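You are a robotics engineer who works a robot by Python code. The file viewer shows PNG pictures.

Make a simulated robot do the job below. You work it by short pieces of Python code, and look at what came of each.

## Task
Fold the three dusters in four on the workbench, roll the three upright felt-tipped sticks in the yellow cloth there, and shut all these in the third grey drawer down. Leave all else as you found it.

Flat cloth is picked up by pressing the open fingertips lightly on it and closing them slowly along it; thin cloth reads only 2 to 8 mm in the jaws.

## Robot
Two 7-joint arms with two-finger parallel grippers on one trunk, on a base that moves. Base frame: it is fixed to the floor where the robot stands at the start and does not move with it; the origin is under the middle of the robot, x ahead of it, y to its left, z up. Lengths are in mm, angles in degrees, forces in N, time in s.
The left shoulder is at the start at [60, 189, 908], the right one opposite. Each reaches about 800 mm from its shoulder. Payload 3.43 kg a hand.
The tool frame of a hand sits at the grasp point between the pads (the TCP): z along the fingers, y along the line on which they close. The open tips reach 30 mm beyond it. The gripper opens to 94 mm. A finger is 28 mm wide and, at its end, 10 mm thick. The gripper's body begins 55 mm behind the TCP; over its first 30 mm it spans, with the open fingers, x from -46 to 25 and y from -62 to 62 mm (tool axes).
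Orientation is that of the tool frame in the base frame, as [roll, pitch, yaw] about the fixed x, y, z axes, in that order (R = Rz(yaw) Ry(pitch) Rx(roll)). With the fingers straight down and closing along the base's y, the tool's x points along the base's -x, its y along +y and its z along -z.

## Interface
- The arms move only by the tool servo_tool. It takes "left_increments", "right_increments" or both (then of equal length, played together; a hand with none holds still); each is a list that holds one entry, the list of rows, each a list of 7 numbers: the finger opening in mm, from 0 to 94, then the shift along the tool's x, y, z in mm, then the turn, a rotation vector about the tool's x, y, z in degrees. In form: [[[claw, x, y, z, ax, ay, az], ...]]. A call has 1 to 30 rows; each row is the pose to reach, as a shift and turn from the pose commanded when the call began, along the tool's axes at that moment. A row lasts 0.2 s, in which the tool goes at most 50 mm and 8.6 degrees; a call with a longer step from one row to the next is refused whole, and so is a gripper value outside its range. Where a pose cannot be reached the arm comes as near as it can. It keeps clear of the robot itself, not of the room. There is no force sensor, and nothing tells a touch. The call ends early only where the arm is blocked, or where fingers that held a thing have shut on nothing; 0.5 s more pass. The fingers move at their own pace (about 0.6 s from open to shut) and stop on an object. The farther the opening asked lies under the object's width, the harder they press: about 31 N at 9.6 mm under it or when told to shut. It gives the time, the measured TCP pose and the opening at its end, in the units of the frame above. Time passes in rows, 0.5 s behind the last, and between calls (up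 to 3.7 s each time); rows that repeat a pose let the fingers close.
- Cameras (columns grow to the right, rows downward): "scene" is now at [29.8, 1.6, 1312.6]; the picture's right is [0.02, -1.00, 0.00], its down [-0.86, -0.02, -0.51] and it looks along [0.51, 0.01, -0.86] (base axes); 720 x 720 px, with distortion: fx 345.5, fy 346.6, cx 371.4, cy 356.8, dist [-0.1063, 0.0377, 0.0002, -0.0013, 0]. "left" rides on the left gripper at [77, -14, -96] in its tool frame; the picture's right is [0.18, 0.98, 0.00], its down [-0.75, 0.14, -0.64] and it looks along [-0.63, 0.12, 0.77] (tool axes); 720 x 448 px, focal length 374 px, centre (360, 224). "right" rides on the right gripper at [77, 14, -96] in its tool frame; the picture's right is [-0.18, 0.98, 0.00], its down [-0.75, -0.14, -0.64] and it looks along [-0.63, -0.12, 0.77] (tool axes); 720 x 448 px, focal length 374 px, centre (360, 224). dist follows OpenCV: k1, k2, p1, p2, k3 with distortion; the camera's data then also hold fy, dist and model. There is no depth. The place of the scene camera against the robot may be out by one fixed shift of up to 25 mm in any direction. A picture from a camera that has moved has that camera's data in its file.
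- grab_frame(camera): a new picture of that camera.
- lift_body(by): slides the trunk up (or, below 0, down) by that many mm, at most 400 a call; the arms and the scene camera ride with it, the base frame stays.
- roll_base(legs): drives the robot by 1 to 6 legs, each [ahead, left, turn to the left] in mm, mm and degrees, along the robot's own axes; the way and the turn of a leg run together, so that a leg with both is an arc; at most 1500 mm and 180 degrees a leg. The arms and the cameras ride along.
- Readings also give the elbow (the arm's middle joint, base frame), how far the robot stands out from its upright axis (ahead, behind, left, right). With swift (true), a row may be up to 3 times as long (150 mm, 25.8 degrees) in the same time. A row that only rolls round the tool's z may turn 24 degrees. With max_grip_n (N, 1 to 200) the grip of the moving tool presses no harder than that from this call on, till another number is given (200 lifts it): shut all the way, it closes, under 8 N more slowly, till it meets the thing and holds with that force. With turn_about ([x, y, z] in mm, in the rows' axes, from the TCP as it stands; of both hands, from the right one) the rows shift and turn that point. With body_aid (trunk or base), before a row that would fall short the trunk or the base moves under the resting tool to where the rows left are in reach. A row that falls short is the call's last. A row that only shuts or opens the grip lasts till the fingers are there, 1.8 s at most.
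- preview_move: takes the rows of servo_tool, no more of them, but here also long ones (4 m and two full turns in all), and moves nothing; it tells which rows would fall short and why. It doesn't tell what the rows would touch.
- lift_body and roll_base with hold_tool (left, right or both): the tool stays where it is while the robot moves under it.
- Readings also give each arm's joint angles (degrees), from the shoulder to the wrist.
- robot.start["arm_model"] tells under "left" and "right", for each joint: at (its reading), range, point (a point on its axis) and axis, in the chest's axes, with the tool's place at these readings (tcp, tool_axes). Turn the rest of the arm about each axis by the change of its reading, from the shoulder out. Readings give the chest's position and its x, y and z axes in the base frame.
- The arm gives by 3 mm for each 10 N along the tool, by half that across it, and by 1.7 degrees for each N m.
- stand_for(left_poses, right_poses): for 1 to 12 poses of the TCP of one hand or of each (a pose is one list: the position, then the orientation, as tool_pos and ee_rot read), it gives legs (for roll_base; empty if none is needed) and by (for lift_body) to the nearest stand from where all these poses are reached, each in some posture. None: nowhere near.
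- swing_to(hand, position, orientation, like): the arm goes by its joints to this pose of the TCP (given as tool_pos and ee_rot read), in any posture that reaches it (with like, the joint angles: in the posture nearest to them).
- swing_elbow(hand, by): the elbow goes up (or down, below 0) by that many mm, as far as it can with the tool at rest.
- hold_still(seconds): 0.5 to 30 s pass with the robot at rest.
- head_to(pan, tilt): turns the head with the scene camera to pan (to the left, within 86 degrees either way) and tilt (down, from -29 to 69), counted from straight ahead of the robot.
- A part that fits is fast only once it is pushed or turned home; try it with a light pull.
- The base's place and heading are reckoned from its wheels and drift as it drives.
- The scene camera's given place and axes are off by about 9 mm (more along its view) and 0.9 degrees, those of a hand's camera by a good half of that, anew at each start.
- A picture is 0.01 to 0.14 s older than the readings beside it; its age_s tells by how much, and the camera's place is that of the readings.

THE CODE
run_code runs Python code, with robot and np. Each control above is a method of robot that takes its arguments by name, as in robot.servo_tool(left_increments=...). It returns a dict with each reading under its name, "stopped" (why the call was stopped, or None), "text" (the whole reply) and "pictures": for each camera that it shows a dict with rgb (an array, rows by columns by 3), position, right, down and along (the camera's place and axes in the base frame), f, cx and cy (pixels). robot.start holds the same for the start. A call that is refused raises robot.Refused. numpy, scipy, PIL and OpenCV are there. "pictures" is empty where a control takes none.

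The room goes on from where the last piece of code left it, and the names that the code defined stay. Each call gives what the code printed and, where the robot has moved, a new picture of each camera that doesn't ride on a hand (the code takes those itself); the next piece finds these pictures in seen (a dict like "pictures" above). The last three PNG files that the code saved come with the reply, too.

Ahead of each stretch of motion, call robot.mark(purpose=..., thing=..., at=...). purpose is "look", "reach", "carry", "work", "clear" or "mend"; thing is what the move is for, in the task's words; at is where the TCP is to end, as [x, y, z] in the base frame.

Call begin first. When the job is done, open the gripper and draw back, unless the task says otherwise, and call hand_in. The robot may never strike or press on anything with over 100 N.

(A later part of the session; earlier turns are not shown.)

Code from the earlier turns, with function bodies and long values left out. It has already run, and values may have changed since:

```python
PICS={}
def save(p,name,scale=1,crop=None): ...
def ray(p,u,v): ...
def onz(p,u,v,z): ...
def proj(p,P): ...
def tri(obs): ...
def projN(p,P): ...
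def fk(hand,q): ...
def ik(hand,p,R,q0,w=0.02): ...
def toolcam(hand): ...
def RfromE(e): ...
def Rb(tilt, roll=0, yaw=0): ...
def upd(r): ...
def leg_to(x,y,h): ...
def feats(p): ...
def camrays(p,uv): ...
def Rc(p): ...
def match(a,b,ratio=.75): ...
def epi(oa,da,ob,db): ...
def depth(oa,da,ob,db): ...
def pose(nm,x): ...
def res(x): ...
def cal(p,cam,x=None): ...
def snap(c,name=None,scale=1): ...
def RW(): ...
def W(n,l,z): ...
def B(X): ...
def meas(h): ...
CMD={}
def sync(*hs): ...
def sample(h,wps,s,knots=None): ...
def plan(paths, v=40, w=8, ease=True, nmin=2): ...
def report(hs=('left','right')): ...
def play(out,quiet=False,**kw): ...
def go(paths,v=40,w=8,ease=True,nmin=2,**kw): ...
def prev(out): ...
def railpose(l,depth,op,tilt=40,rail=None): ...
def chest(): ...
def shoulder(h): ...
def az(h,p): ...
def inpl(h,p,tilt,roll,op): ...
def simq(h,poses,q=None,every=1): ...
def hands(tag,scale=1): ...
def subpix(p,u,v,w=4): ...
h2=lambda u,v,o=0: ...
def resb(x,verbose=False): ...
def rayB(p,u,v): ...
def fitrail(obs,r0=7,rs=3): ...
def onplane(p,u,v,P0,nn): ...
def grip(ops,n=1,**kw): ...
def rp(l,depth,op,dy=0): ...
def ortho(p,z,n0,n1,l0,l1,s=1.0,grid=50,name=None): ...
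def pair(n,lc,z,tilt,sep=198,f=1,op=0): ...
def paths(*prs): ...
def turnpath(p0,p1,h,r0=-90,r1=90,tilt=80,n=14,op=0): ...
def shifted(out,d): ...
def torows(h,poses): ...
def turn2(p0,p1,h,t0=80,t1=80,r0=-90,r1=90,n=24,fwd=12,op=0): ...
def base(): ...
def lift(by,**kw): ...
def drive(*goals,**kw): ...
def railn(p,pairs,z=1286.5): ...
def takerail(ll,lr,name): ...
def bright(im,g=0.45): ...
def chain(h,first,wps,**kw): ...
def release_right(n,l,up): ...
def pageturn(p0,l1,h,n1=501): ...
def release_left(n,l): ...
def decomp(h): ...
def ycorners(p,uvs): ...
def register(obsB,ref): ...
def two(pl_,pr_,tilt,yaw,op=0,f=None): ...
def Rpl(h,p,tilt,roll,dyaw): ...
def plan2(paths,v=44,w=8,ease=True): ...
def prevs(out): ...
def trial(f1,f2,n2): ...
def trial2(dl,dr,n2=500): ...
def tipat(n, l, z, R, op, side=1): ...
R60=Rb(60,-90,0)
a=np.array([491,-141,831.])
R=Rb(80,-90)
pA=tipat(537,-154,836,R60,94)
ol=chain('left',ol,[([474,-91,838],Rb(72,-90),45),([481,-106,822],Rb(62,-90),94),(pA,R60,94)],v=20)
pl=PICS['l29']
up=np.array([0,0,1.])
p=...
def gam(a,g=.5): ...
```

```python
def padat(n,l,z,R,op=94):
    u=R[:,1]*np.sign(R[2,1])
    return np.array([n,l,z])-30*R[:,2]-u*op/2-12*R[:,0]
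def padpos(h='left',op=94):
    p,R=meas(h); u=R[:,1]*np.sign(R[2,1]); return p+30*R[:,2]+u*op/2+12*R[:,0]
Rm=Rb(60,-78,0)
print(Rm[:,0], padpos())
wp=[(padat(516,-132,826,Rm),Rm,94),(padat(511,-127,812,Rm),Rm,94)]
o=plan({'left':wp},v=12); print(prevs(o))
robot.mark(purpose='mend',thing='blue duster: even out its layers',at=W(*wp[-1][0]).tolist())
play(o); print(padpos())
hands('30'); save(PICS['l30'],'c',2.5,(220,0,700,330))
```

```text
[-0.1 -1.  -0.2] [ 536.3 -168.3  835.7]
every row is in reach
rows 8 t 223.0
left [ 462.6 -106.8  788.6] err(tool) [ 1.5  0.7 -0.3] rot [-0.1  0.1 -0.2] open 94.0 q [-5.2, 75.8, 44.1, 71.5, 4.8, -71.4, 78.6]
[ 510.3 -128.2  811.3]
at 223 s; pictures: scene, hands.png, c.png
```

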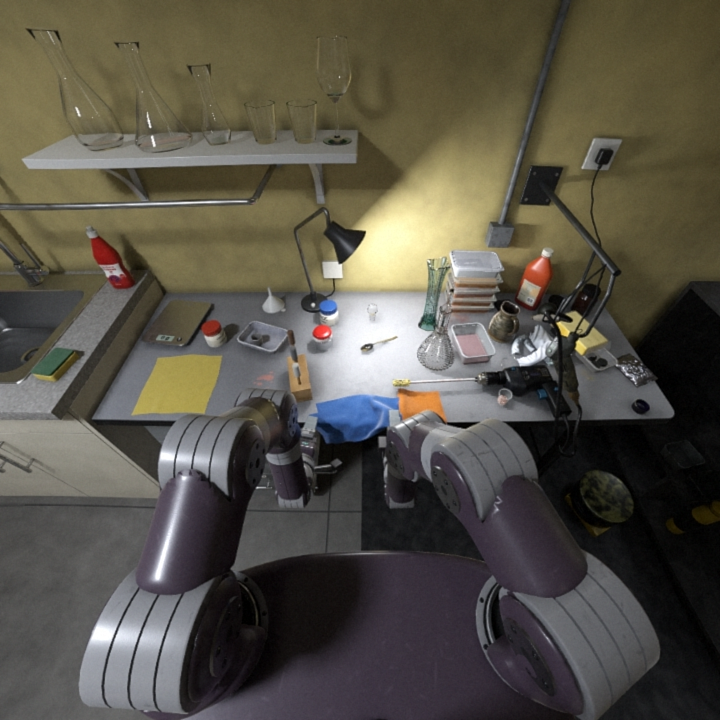

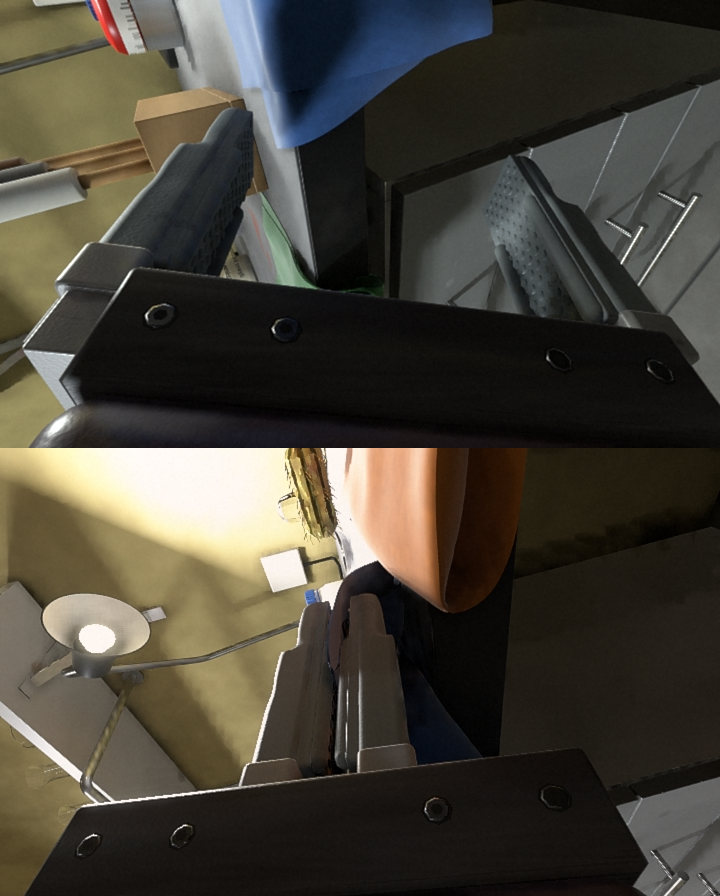

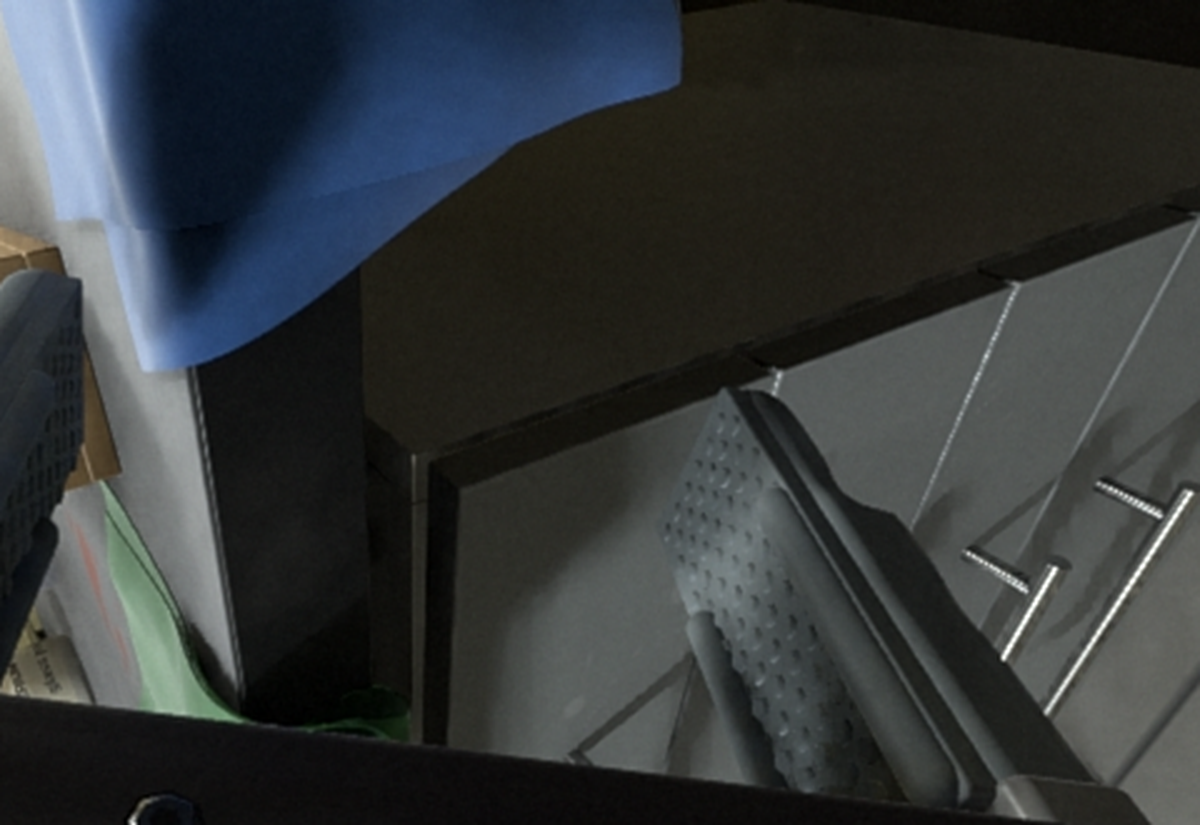

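```python
a=PICS['l29'];b=PICS['l30']
for nm,u1,u2 in [('bot',(329,235),(277,149)),('top',(300,166),(243,88)),('blk L',(295,249),(268,189))]:
    X,r=tri([(a,*u1),(b,*u2)]); print(nm,np.round(B(X),1),np.round(r,1), np.round(onplane(b,*u2,[0,0,808],up),1))
print('pad px',proj(b,W(*padpos())))
p,R=meas('left')
for x in (-14,14):
  for z in (30,):
    for y in (-47,47):
        print(x,y,np.round(proj(b,W(*(p+R@[x,y,z])))),np.round(p+R@[x,y,z]))
print('edge',[np.round(onplane(b,*uv,[0,0,806],up)) for uv in [(297,150),(316,280)]])
print('fold corner',[np.round(onplane(b,492,35,[n,0,0],np.array([1.,0,0]))) for n in (495,480,470)])
```

```text
bot [ 531.9 -100.4  800.6] [0.9 0.9] [ 506.  -113.8  808. ]
top [ 573.3 -115.9  801.1] [1. 1.] [ 542.8 -125.8  808. ]
blk L [567.7 -57.2 801.7] [0.4 0.4] [538.7 -76.2 808. ]
pad px [257.4 110.5]
-14 -47 [257. 171.] [ 513. -103.  816.]
-14 47 [479. 206.] [467. -83. 736.]
14 -47 [257. 105.] [ 510. -130.  811.]
14 47 [507. 149.] [ 464. -111.  731.]
edge [array([ 488., -121.,  806.]), array([490., -54., 806.])]
fold corner [array([ 495., -143.,  717.]), array([ 480., -148.,  733.]), array([ 470., -151.,  744.])]
at 223 s; pictures: none, as the robot has not moved
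```

```python
ia=ortho(a,801,490,620,-230,-50,s=4,grid=20); ib=ortho(b,801,490,620,-230,-50,s=4,grid=20)
save(np.hstack([ia,ib]),'o')
ortho(seen and cal(seen['scene'],'scene'),804,430,660,-400,0,s=3,name='o2')
```

```text
at 223 s; pictures: o.png, o2.png
```

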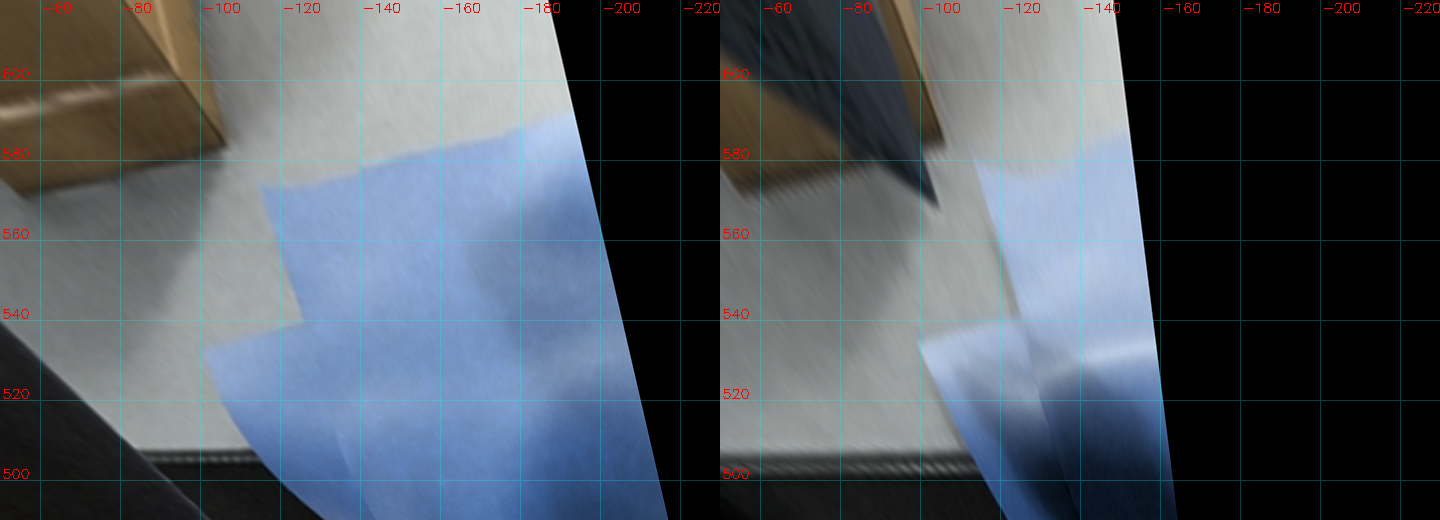

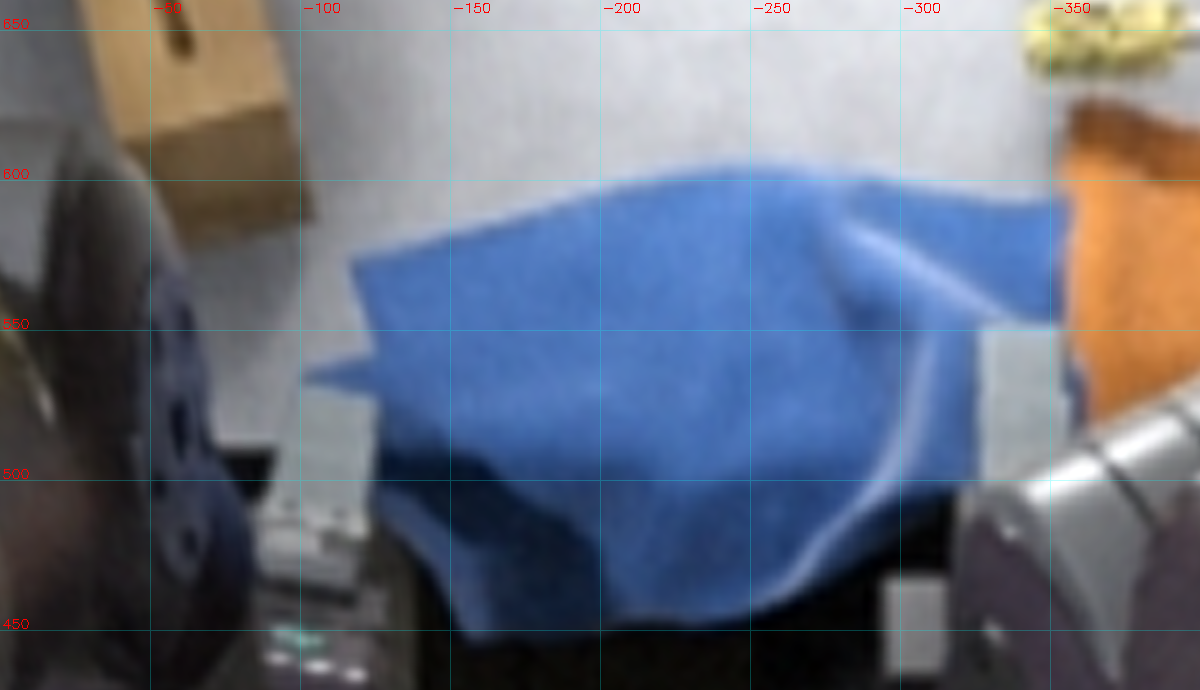

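```python
wp=[(padat(522,-114,809,Rm),Rm,94),(padat(524,-112,802.5,Rm),Rm,94)]
robot.mark(purpose='mend',thing='blue duster: even out its layers',at=W(*wp[-1][0]).tolist())
go({'left':wp},v=8,ease=False); print(padpos())
hands('31'); save(PICS['l31'],'c',4,(170,20,420,220))
```

```text
rows 4 t 224.2
left [476.1 -91.5 778.4] err(tool) [1.3 1.1 0.6] rot [-0.1  0.1 -0.2] open 94.0 q [-1.7, 78.6, 42.0, 68.2, 1.6, -68.8, 77.8]
[ 523.9 -113.   801.1]
at 224 s; pictures: scene, hands.png, c.png
```

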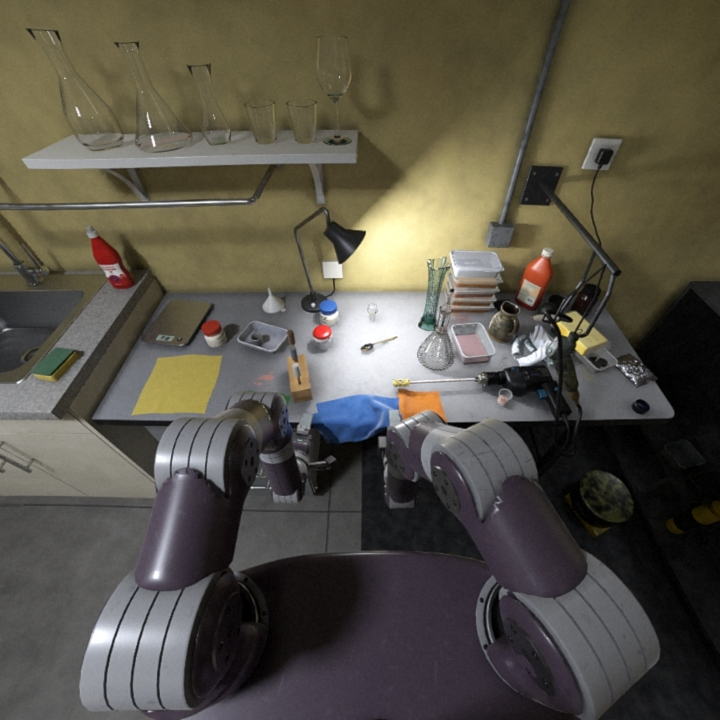

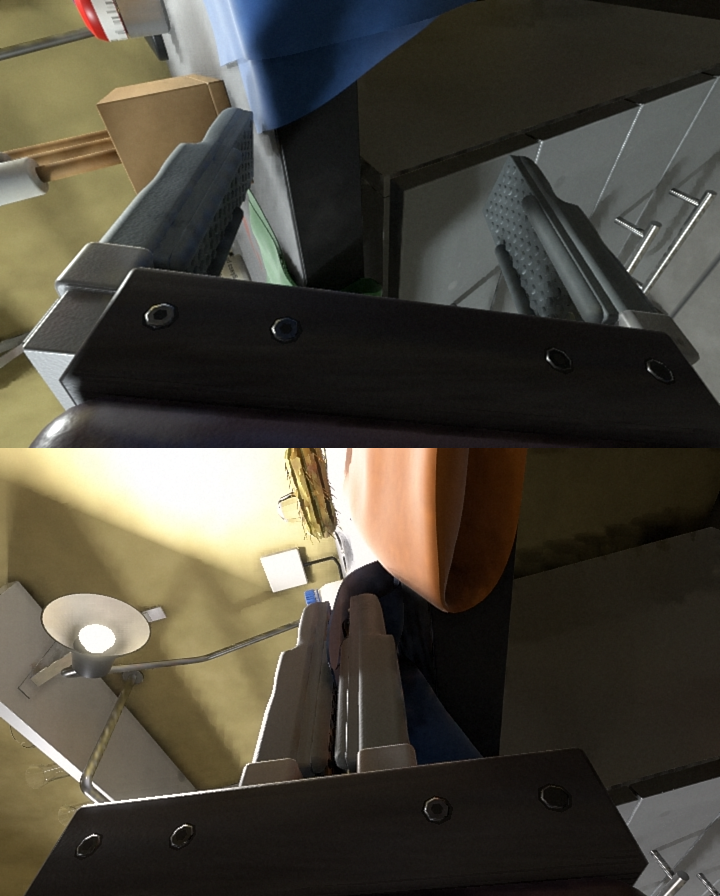

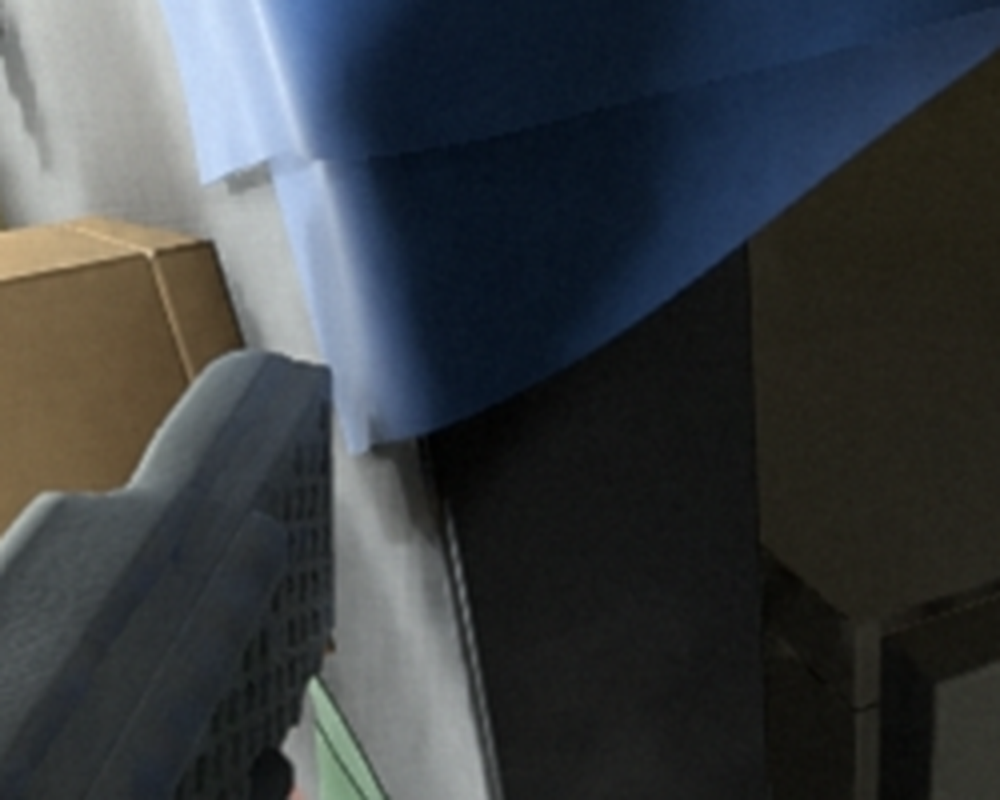

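```python
c=PICS['l31']
for nm,u1,u2,u3 in [('bot',(329,235),(277,149),(258.5,134)),('top',(300,166),(243,88),(220.5,66))]:
    X,r=tri([(a,*u1),(b,*u2),(c,*u3)]); print(nm,np.round(B(X),1),np.round(r,1))
print(np.round(onplane(c,263,122.5,[0,0,801],up),1))
go({'left':[(padat(526,-112,798.5,Rm),Rm,94)]},v=4,ease=False); print(padpos())
hands('32'); save(PICS['l32'],'c',4,(170,20,420,220))
```

```text
bot [ 531.7 -100.5  800.8] [1.  0.8 0.2]
top [ 572.4 -116.4  801.7] [1.3 0.8 0.6]
[ 520.4 -109.7  801. ]
rows 2 t 224.9
left [477.9 -92.4 776.6] err(tool) [ 1.7 -0.8 -0.7] rot [ 0.4  0.  -0.3] open 94.0 q [-1.7, 79.6, 41.6, 67.2, 1.6, -68.8, 77.9]
[ 525.4 -113.7  799.7]
at 225 s; pictures: scene, hands.png, c.png
```

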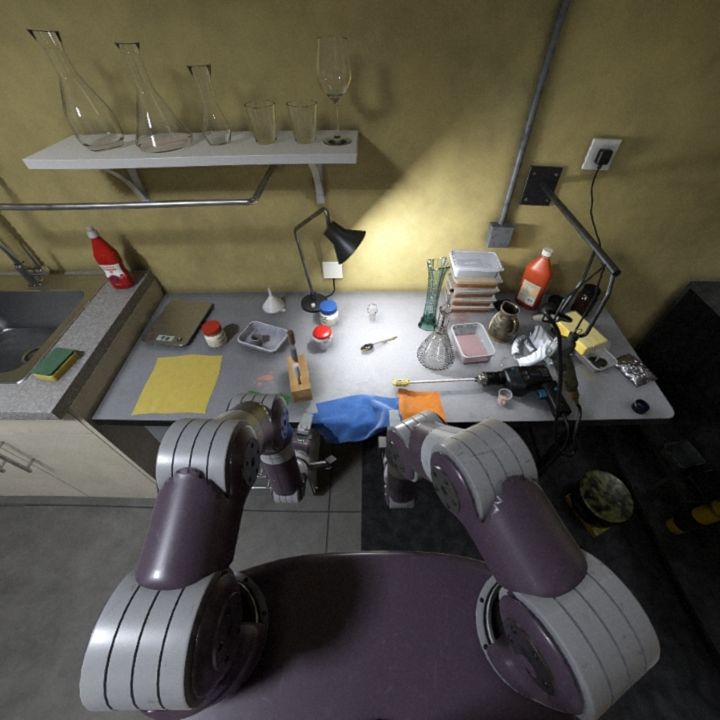

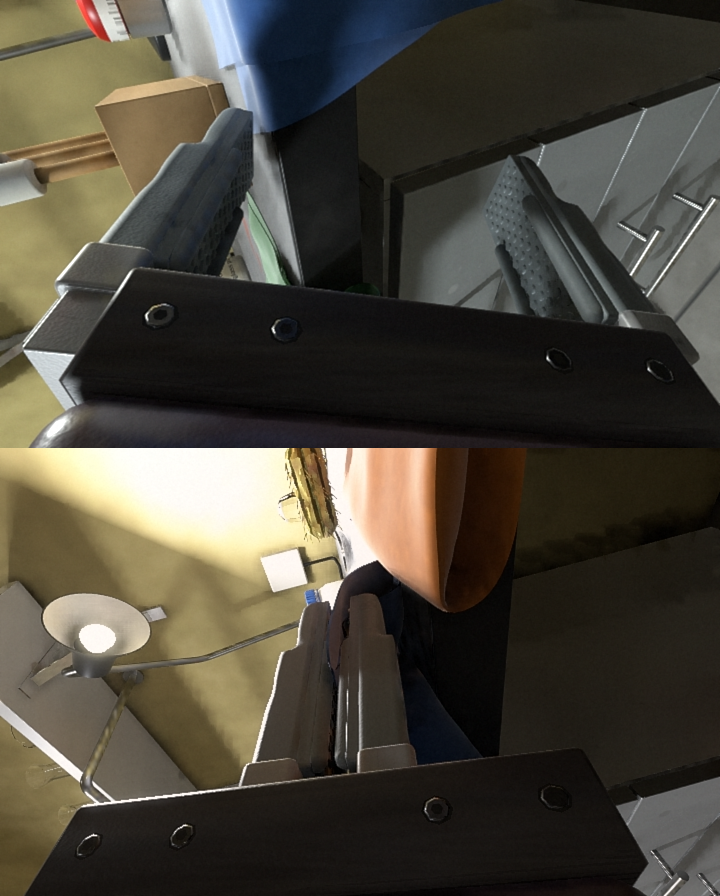

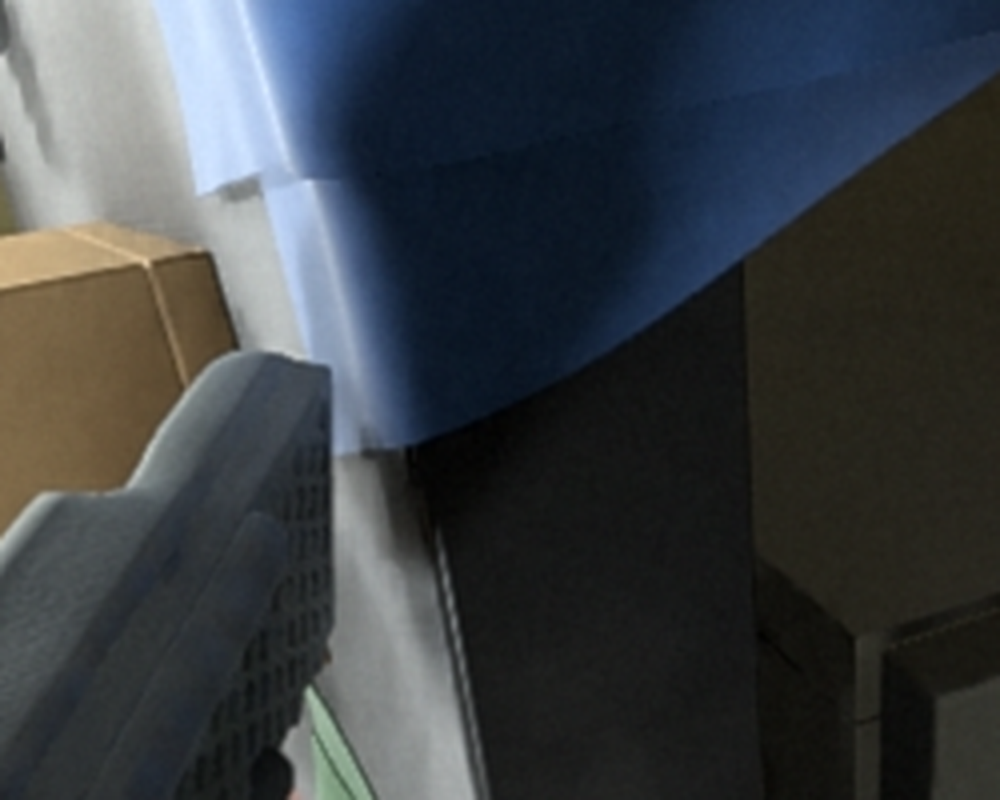

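```python
wp=[(padat(568,-123,799,Rm),Rm,94)]
robot.mark(purpose='mend',thing='blue duster: even out its layers',at=W(*wp[-1][0]).tolist())
go({'left':wp},v=7); print(padpos())
hands('33'); p=snap('scene'); PICS['s34']=p
ortho(p,804,430,660,-400,0,s=3,name='o2')
```

```text
rows 9 t 227.1
left [ 520.8 -103.7  776.8] err(tool) [ 2.  -1.1  0.2] rot [ 0.5 -0.1 -0. ] open 94.0 q [-3.7, 82.2, 36.5, 61.9, 3.7, -61.2, 77.4]
[ 568.3 -125.2  799.9]
at 227 s; pictures: scene, hands.png, o2.png
```

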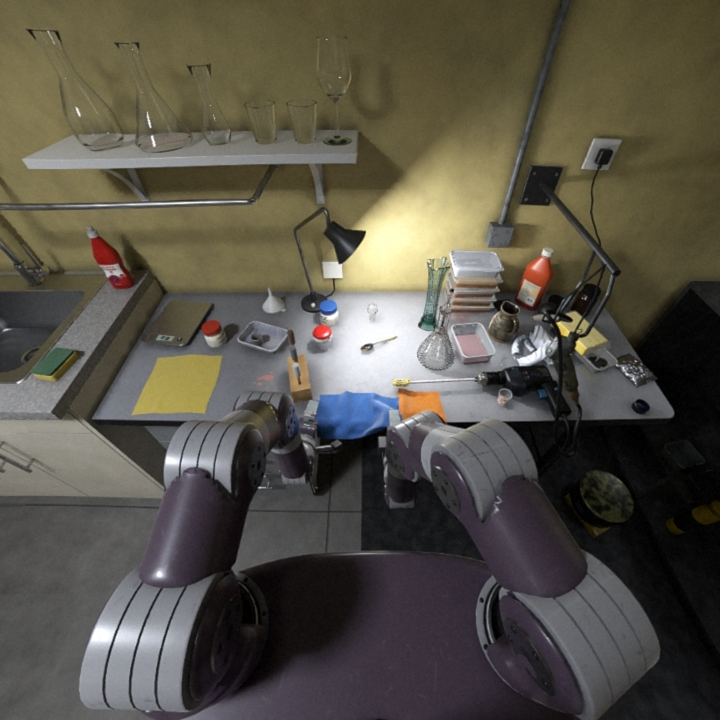

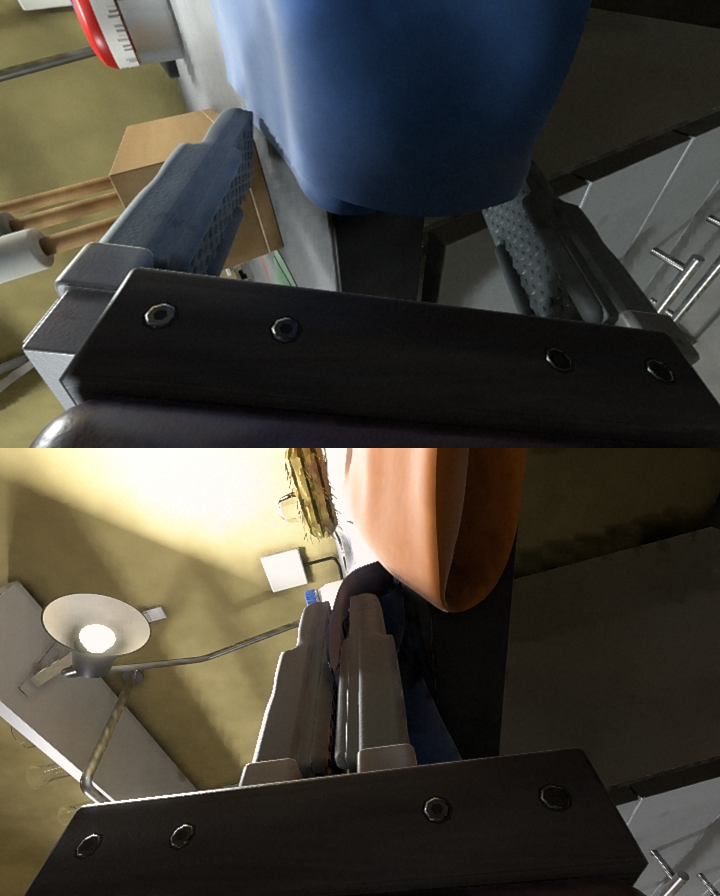

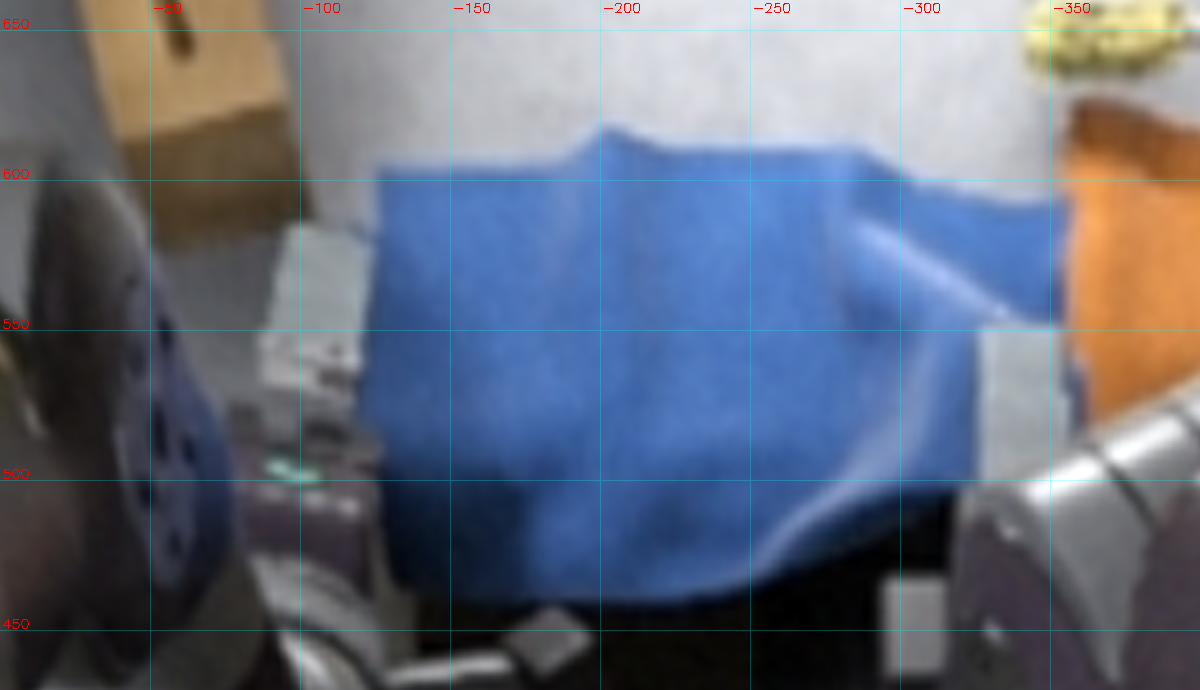

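```python
c=PICS['l33']; s=PICS['s34']
L=np.array([0,1.,0])
for uv in [(270,140),(310,197),(360,214),(430,214),(490,207),(522,190)]:
    print(uv,[np.round(onplane(c,*uv,[0,l,0],L)) for l in (-115,-122,-130)])
save(s,'c',8,(295,380,415,455))
X,r=tri([(c,522,192),(s,320.5,437.5)]); print(B(X),r)
save(c,'c2',2.5,(200,0,680,300))
```

```text
(270, 140) [array([ 563., -115.,  799.]), array([ 550., -122.,  802.]), array([ 534., -130.,  806.])]
(310, 197) [array([ 522., -115.,  800.]), array([ 513., -122.,  803.]), array([ 502., -130.,  806.])]
(360, 214) [array([ 508., -115.,  791.]), array([ 500., -122.,  795.]), array([ 491., -130.,  800.])]
(430, 214) [array([ 498., -115.,  775.]), array([ 491., -122.,  781.]), array([ 483., -130.,  787.])]
(490, 207) [array([ 492., -115.,  759.]), array([ 486., -122.,  766.]), array([ 479., -130.,  775.])]
(522, 190) [array([ 493., -115.,  745.]), array([ 487., -122.,  754.]), array([ 480., -130.,  765.])]
[ 477.2 -135.3  772.3] [2.4 2.4]
at 227 s; pictures: c.png, c2.png
```

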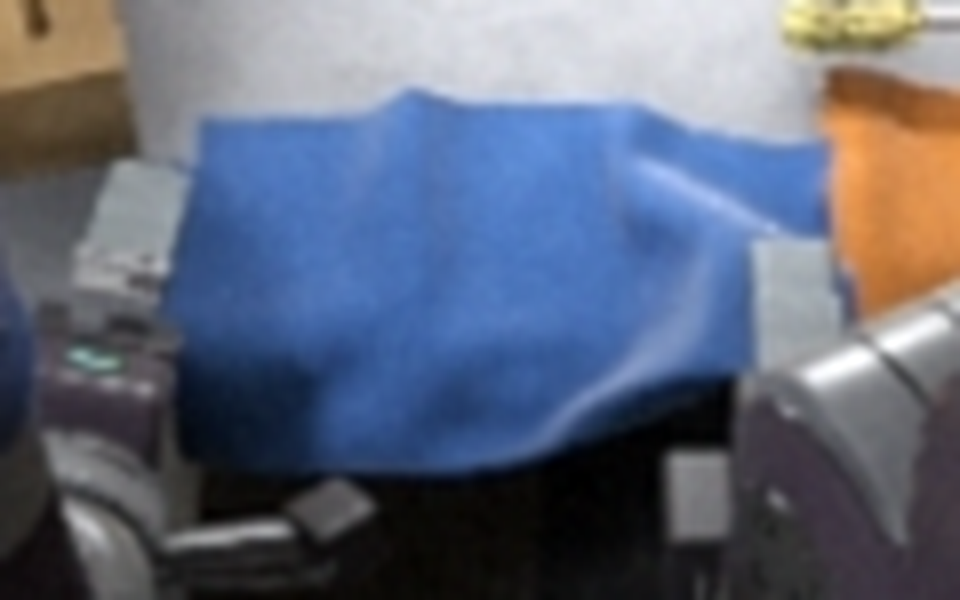

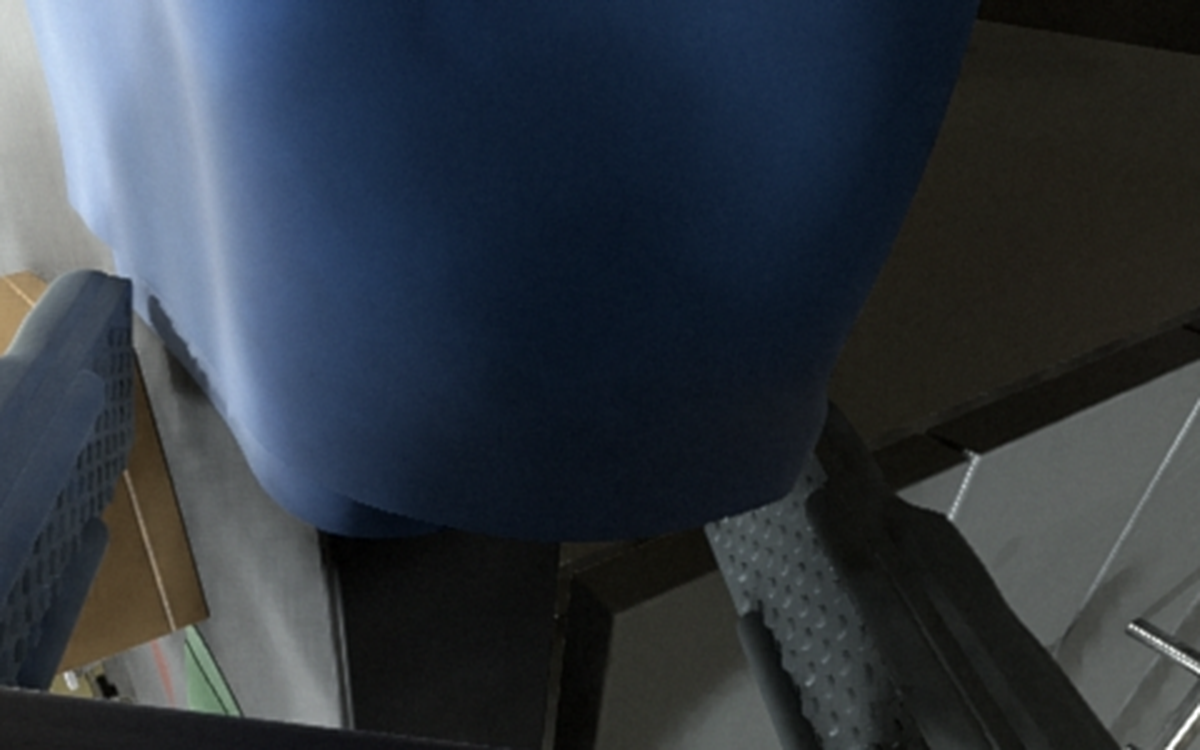

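```python
def lowat(n,l,z,R,op):
    u=R[:,1]*np.sign(R[2,1]); return np.array([n,l,z])-30*R[:,2]+u*op/2
R8=Rb(80,-90)
p0=CMD['left'][0]
wp=[(p0+[-4,0,8],Rm,94),([494,-104,792],Rb(72,-86),94),(lowat(498,-128,744,R8,94),R8,94),(lowat(499,-184,747,R8,94),R8,94)]
o=plan({'left':wp},v=24)['left']
o=chain('left',o,[(lowat(497,-184,768,R8,80),R8,80),(lowat(496,-174,797,R8,56),R8,56),(lowat(500,-165,817,R8,40),R8,40),(lowat(527,-138,817,R8,34),R8,34)],v=11,ease=False)
print(len(o),prevs({'left':o}))
for p,R,op in o:
    u=R[:,1]*np.sign(R[2,1]); print(np.round(p),np.round(p+30*R[:,2]+u*op/2),np.round(p+30*R[:,2]-u*(op/2)),round(op))
```

```text
16 every row is in reach
[ 516. -101.  784.] [ 565. -111.  809.] [519. -92. 729.] 94
[ 508. -102.  789.] [ 555. -109.  818.] [515. -95. 734.] 94
[ 497. -103.  791.] [ 540. -108.  826.] [ 509. -100.  737.] 94
[ 482. -115.  794.] [ 522. -117.  833.] [ 500. -114.  742.] 94
[ 477. -136.  796.] [ 514. -136.  837.] [ 498. -136.  745.] 94
[ 477. -156.  798.] [ 514. -156.  839.] [ 498. -156.  746.] 94
[ 477. -174.  798.] [ 515. -174.  839.] [ 499. -174.  747.] 94
[ 478. -184.  798.] [ 515. -184.  840.] [ 499. -184.  747.] 94
[ 475. -184.  809.] [ 512. -184.  845.] [ 497. -184.  763.] 83
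[ 473. -182.  819.] [ 509. -182.  849.] [ 496. -182.  779.] 71
[ 471. -175.  828.] [ 506. -175.  852.] [ 496. -175.  795.] 58
[ 472. -169.  839.] [ 506. -169.  857.] [ 498. -169.  811.] 46
[ 476. -162.  842.] [ 508. -162.  856.] [ 502. -162.  817.] 39
[ 481. -154.  842.] [ 514. -154.  855.] [ 508. -154.  818.] 37
[ 490. -146.  841.] [ 522. -146.  853.] [ 516. -146.  818.] 36
[ 500. -138.  839.] [ 533. -138.  850.] [ 527. -138.  817.] 34
at 227 s; pictures: scene
```

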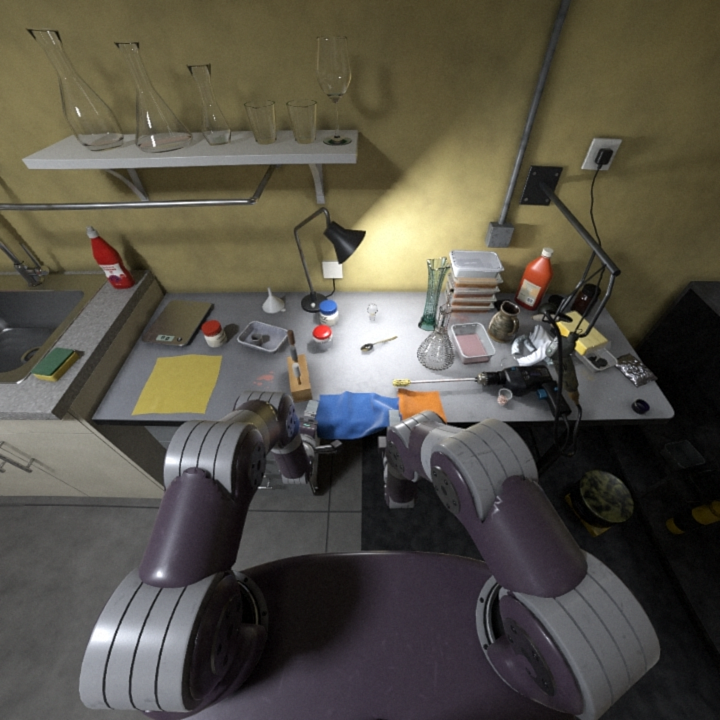

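```python
robot.mark(purpose='reach',thing='blue duster',at=W(*o[7][0]).tolist())
play({'left':o[:8]}); hands('34'); osc=o[8:]
p=snap('scene'); PICS['s35']=p
ortho(p,804,430,660,-400,0,s=3,name='o2')
```

```text
rows 8 t 229.1
left [ 477.5 -185.8  797.8] err(tool) [1.8 0.7 0. ] rot [0.1 0.2 0. ] open 94.0 q [-22.4, 89.3, 39.7, 57.5, 21.7, -86.3, 91.8]
at 229 s; pictures: scene, hands.png, o2.png
```

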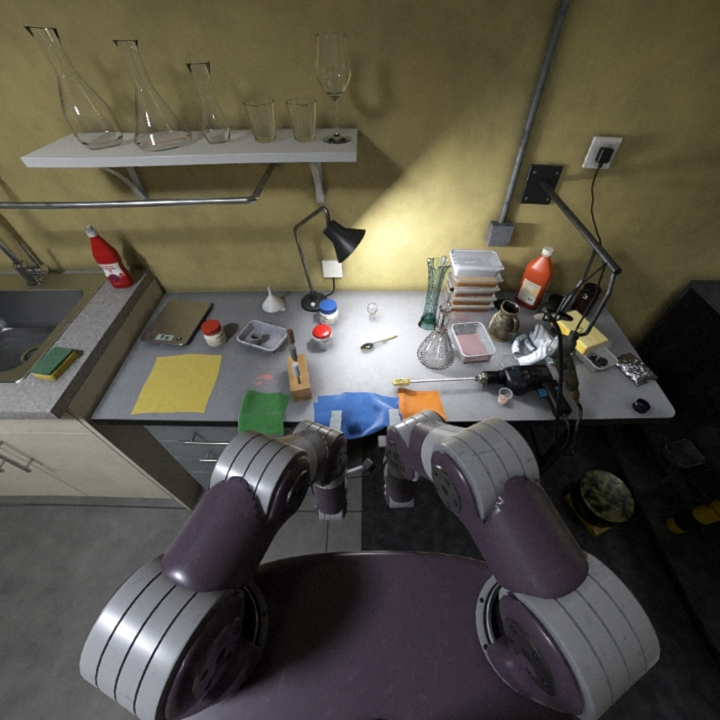

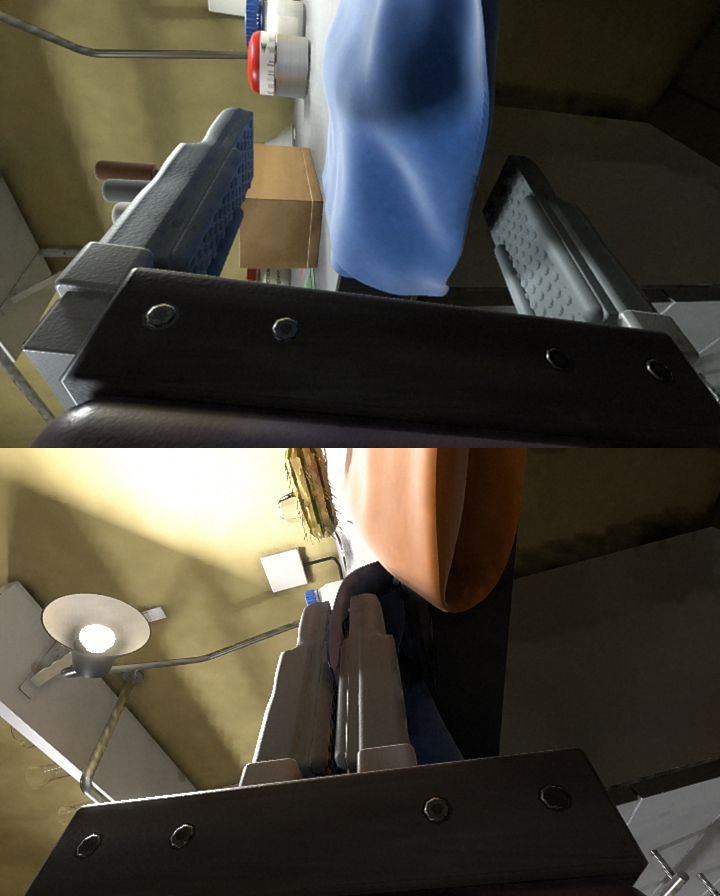

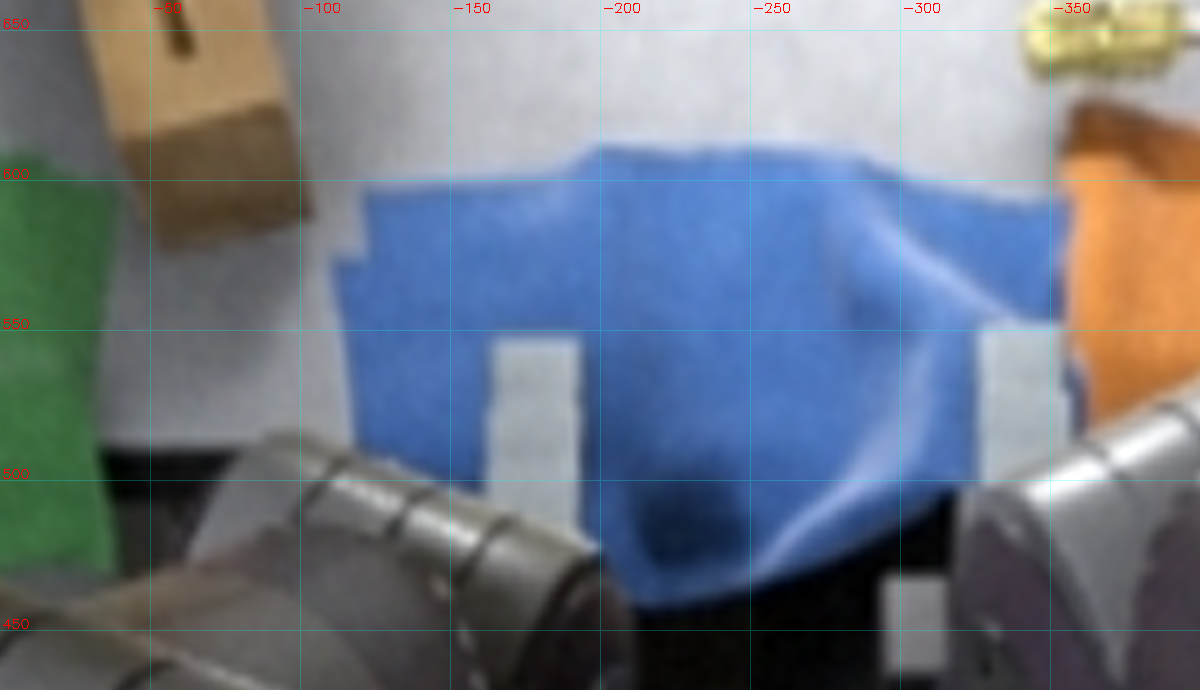

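```python
c=PICS['l34']
for uv in [(447,292),(462,250),(472,200),(484,140),(488,90),(482,20)]:
    print(uv,[np.round(onplane(c,*uv,[n,0,0],np.array([1.,0,0]))) for n in (478,488,496)])
X,r=tri([(c,447,292),(PICS['l33'],522,192)]); print(B(X),r)
save(PICS['s35'],'c',8,(295,380,415,455))
```

```text
(447, 292) [array([ 478., -140.,  758.]), array([ 488., -128.,  750.]), array([ 496., -118.,  744.])]
(462, 250) [array([ 478., -166.,  761.]), array([ 488., -156.,  753.]), array([ 496., -148.,  747.])]
(472, 200) [array([ 478., -190.,  766.]), array([ 488., -183.,  759.]), array([ 496., -177.,  753.])]
(484, 140) [array([ 478., -213.,  771.]), array([ 488., -208.,  765.]), array([ 496., -204.,  759.])]
(488, 90) [array([ 478., -228.,  776.]), array([ 488., -224.,  770.]), array([ 496., -222.,  765.])]
(482, 20) [array([ 478., -244.,  785.]), array([ 488., -242.,  780.]), array([ 496., -241.,  776.])]
[ 498.3 -111.7  740.4] [2.1 2.1]
at 229 s; pictures: c.png
```

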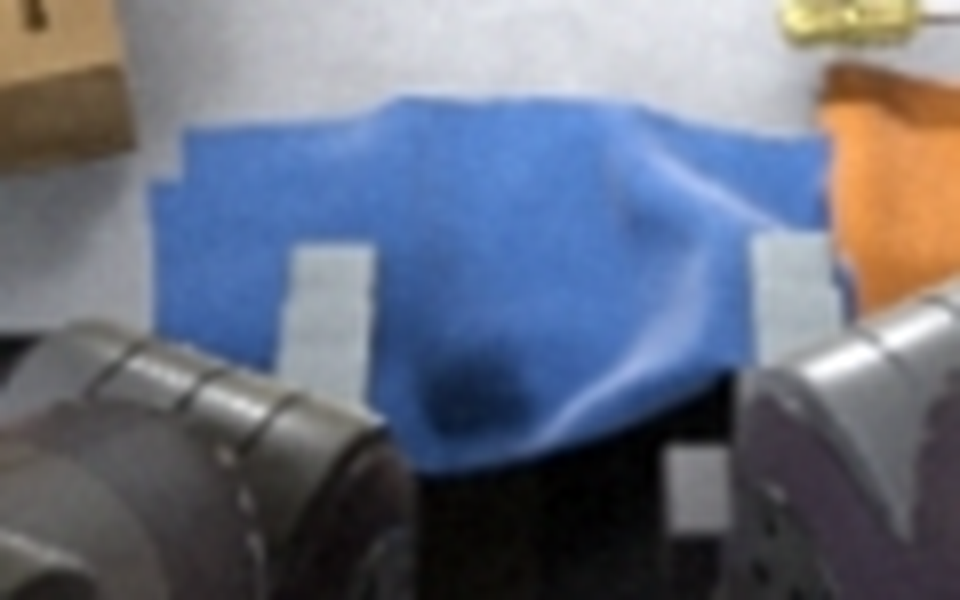

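```python
wp=[(lowat(501,-184,762,R8,86),R8,86),(lowat(496,-177,782,R8,70),R8,70),(lowat(495,-170,800,R8,56),R8,56),(lowat(499,-162,818,R8,44),R8,44),(lowat(526,-136,818,R8,36),R8,36)]
o=plan({'left':wp},v=9,ease=False)
robot.mark(purpose='reach',thing='blue duster',at=W(*wp[-1][0]).tolist())
play(o); hands('35')
p=snap('scene'); PICS['s36']=p
ortho(p,804,430,660,-400,0,s=3,name='o2')
```

```text
rows 11 t 232.2
left [ 491.1 -137.9  841.4] err(tool) [ 1.9  1.  -8.5] rot [-1.3  0.   0.1] open 47.6 q [-11.6, 77.2, 44.2, 67.1, 11.2, -86.9, 91.1]
at 234 s; pictures: scene, hands.png, o2.png
```

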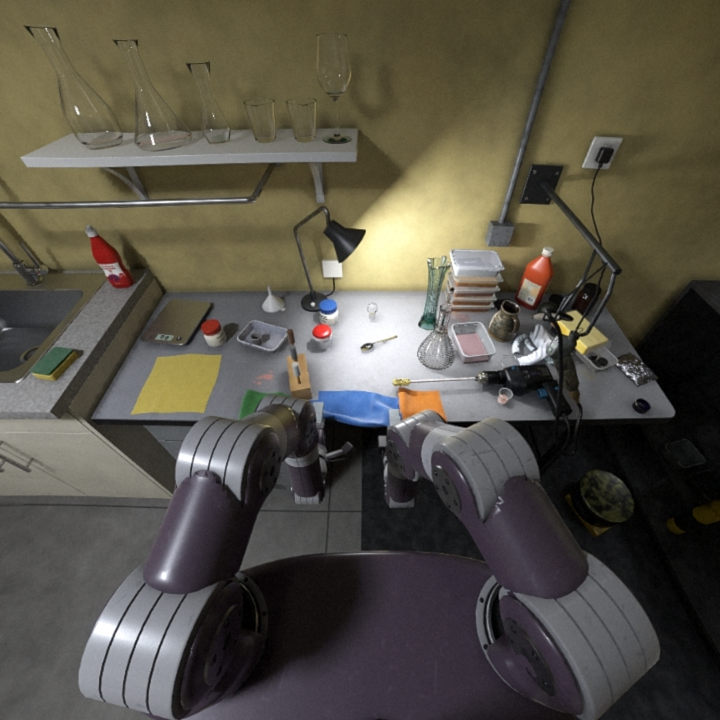

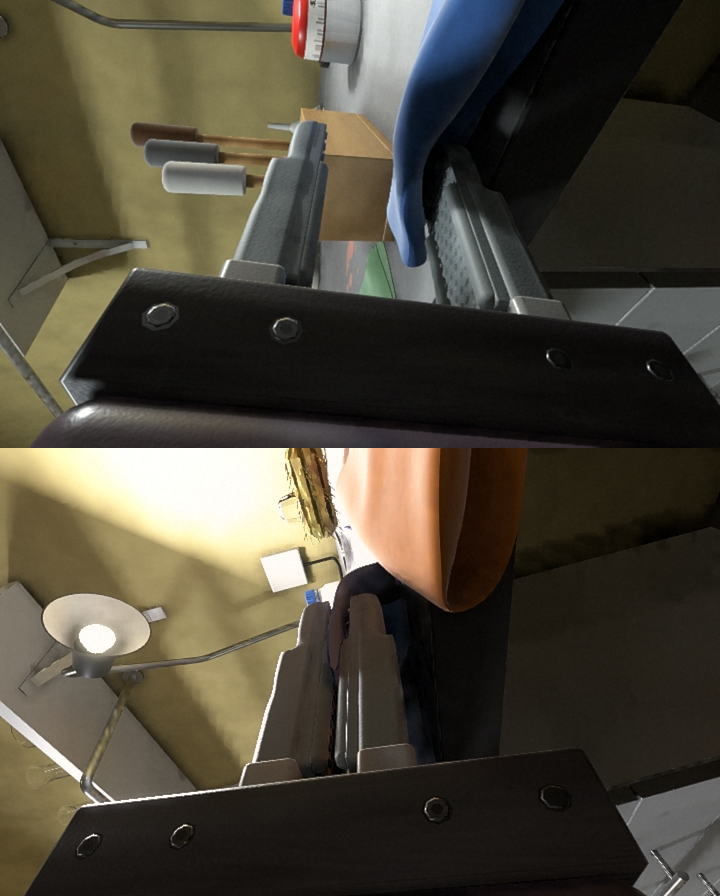

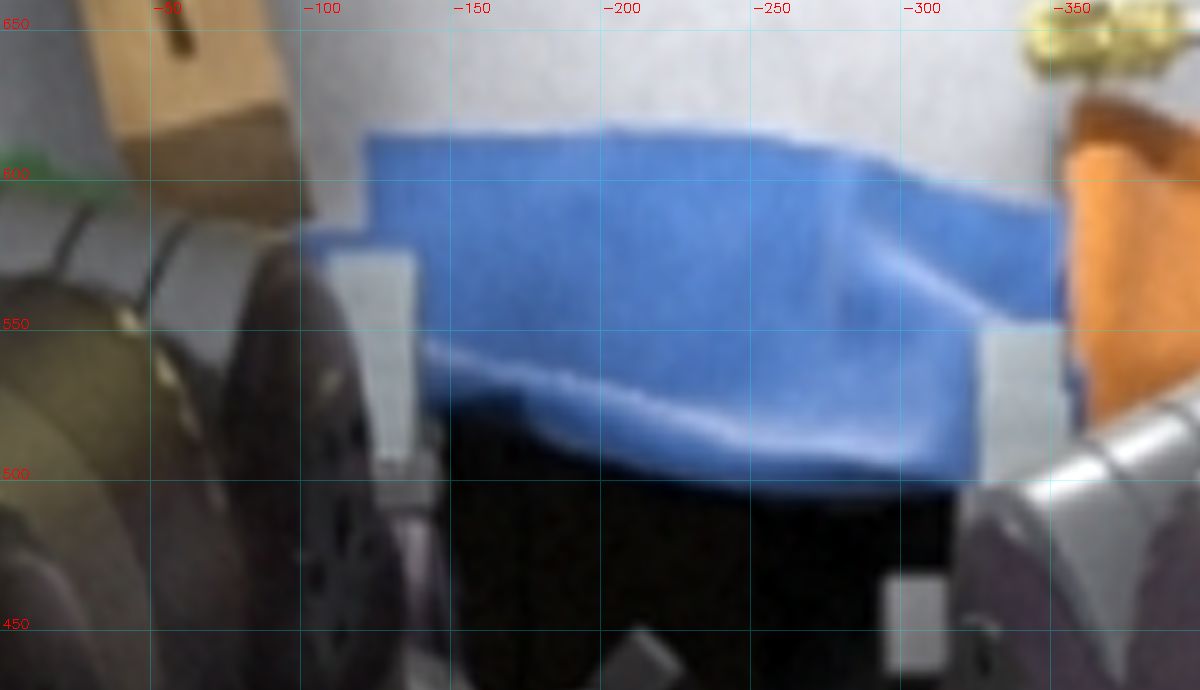

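```python
save(bright(PICS['l35']['rgb']) if False else gam(PICS['l35']['rgb']),'c',3,(300,0,640,300))
robot.mark(purpose='mend',thing='blue duster',at=W(487,-136,848).tolist())
go({'left':[([488,-136,843],R8,46),([487,-136,849],R8,44)]},v=10,ease=False)
hands('36'); save(gam(PICS['l36']['rgb']),'c2',3,(300,0,640,300))
```

```text
rows 2 t 235.1
left [ 486.7 -137.9  848.3] err(tool) [ 1.9  0.7 -0.2] rot [-0.1  0.   0. ] open 43.6 q [-12.0, 75.9, 45.6, 68.3, 11.7, -89.7, 91.4]
at 235 s; pictures: scene, c.png, hands.png, c2.png
```

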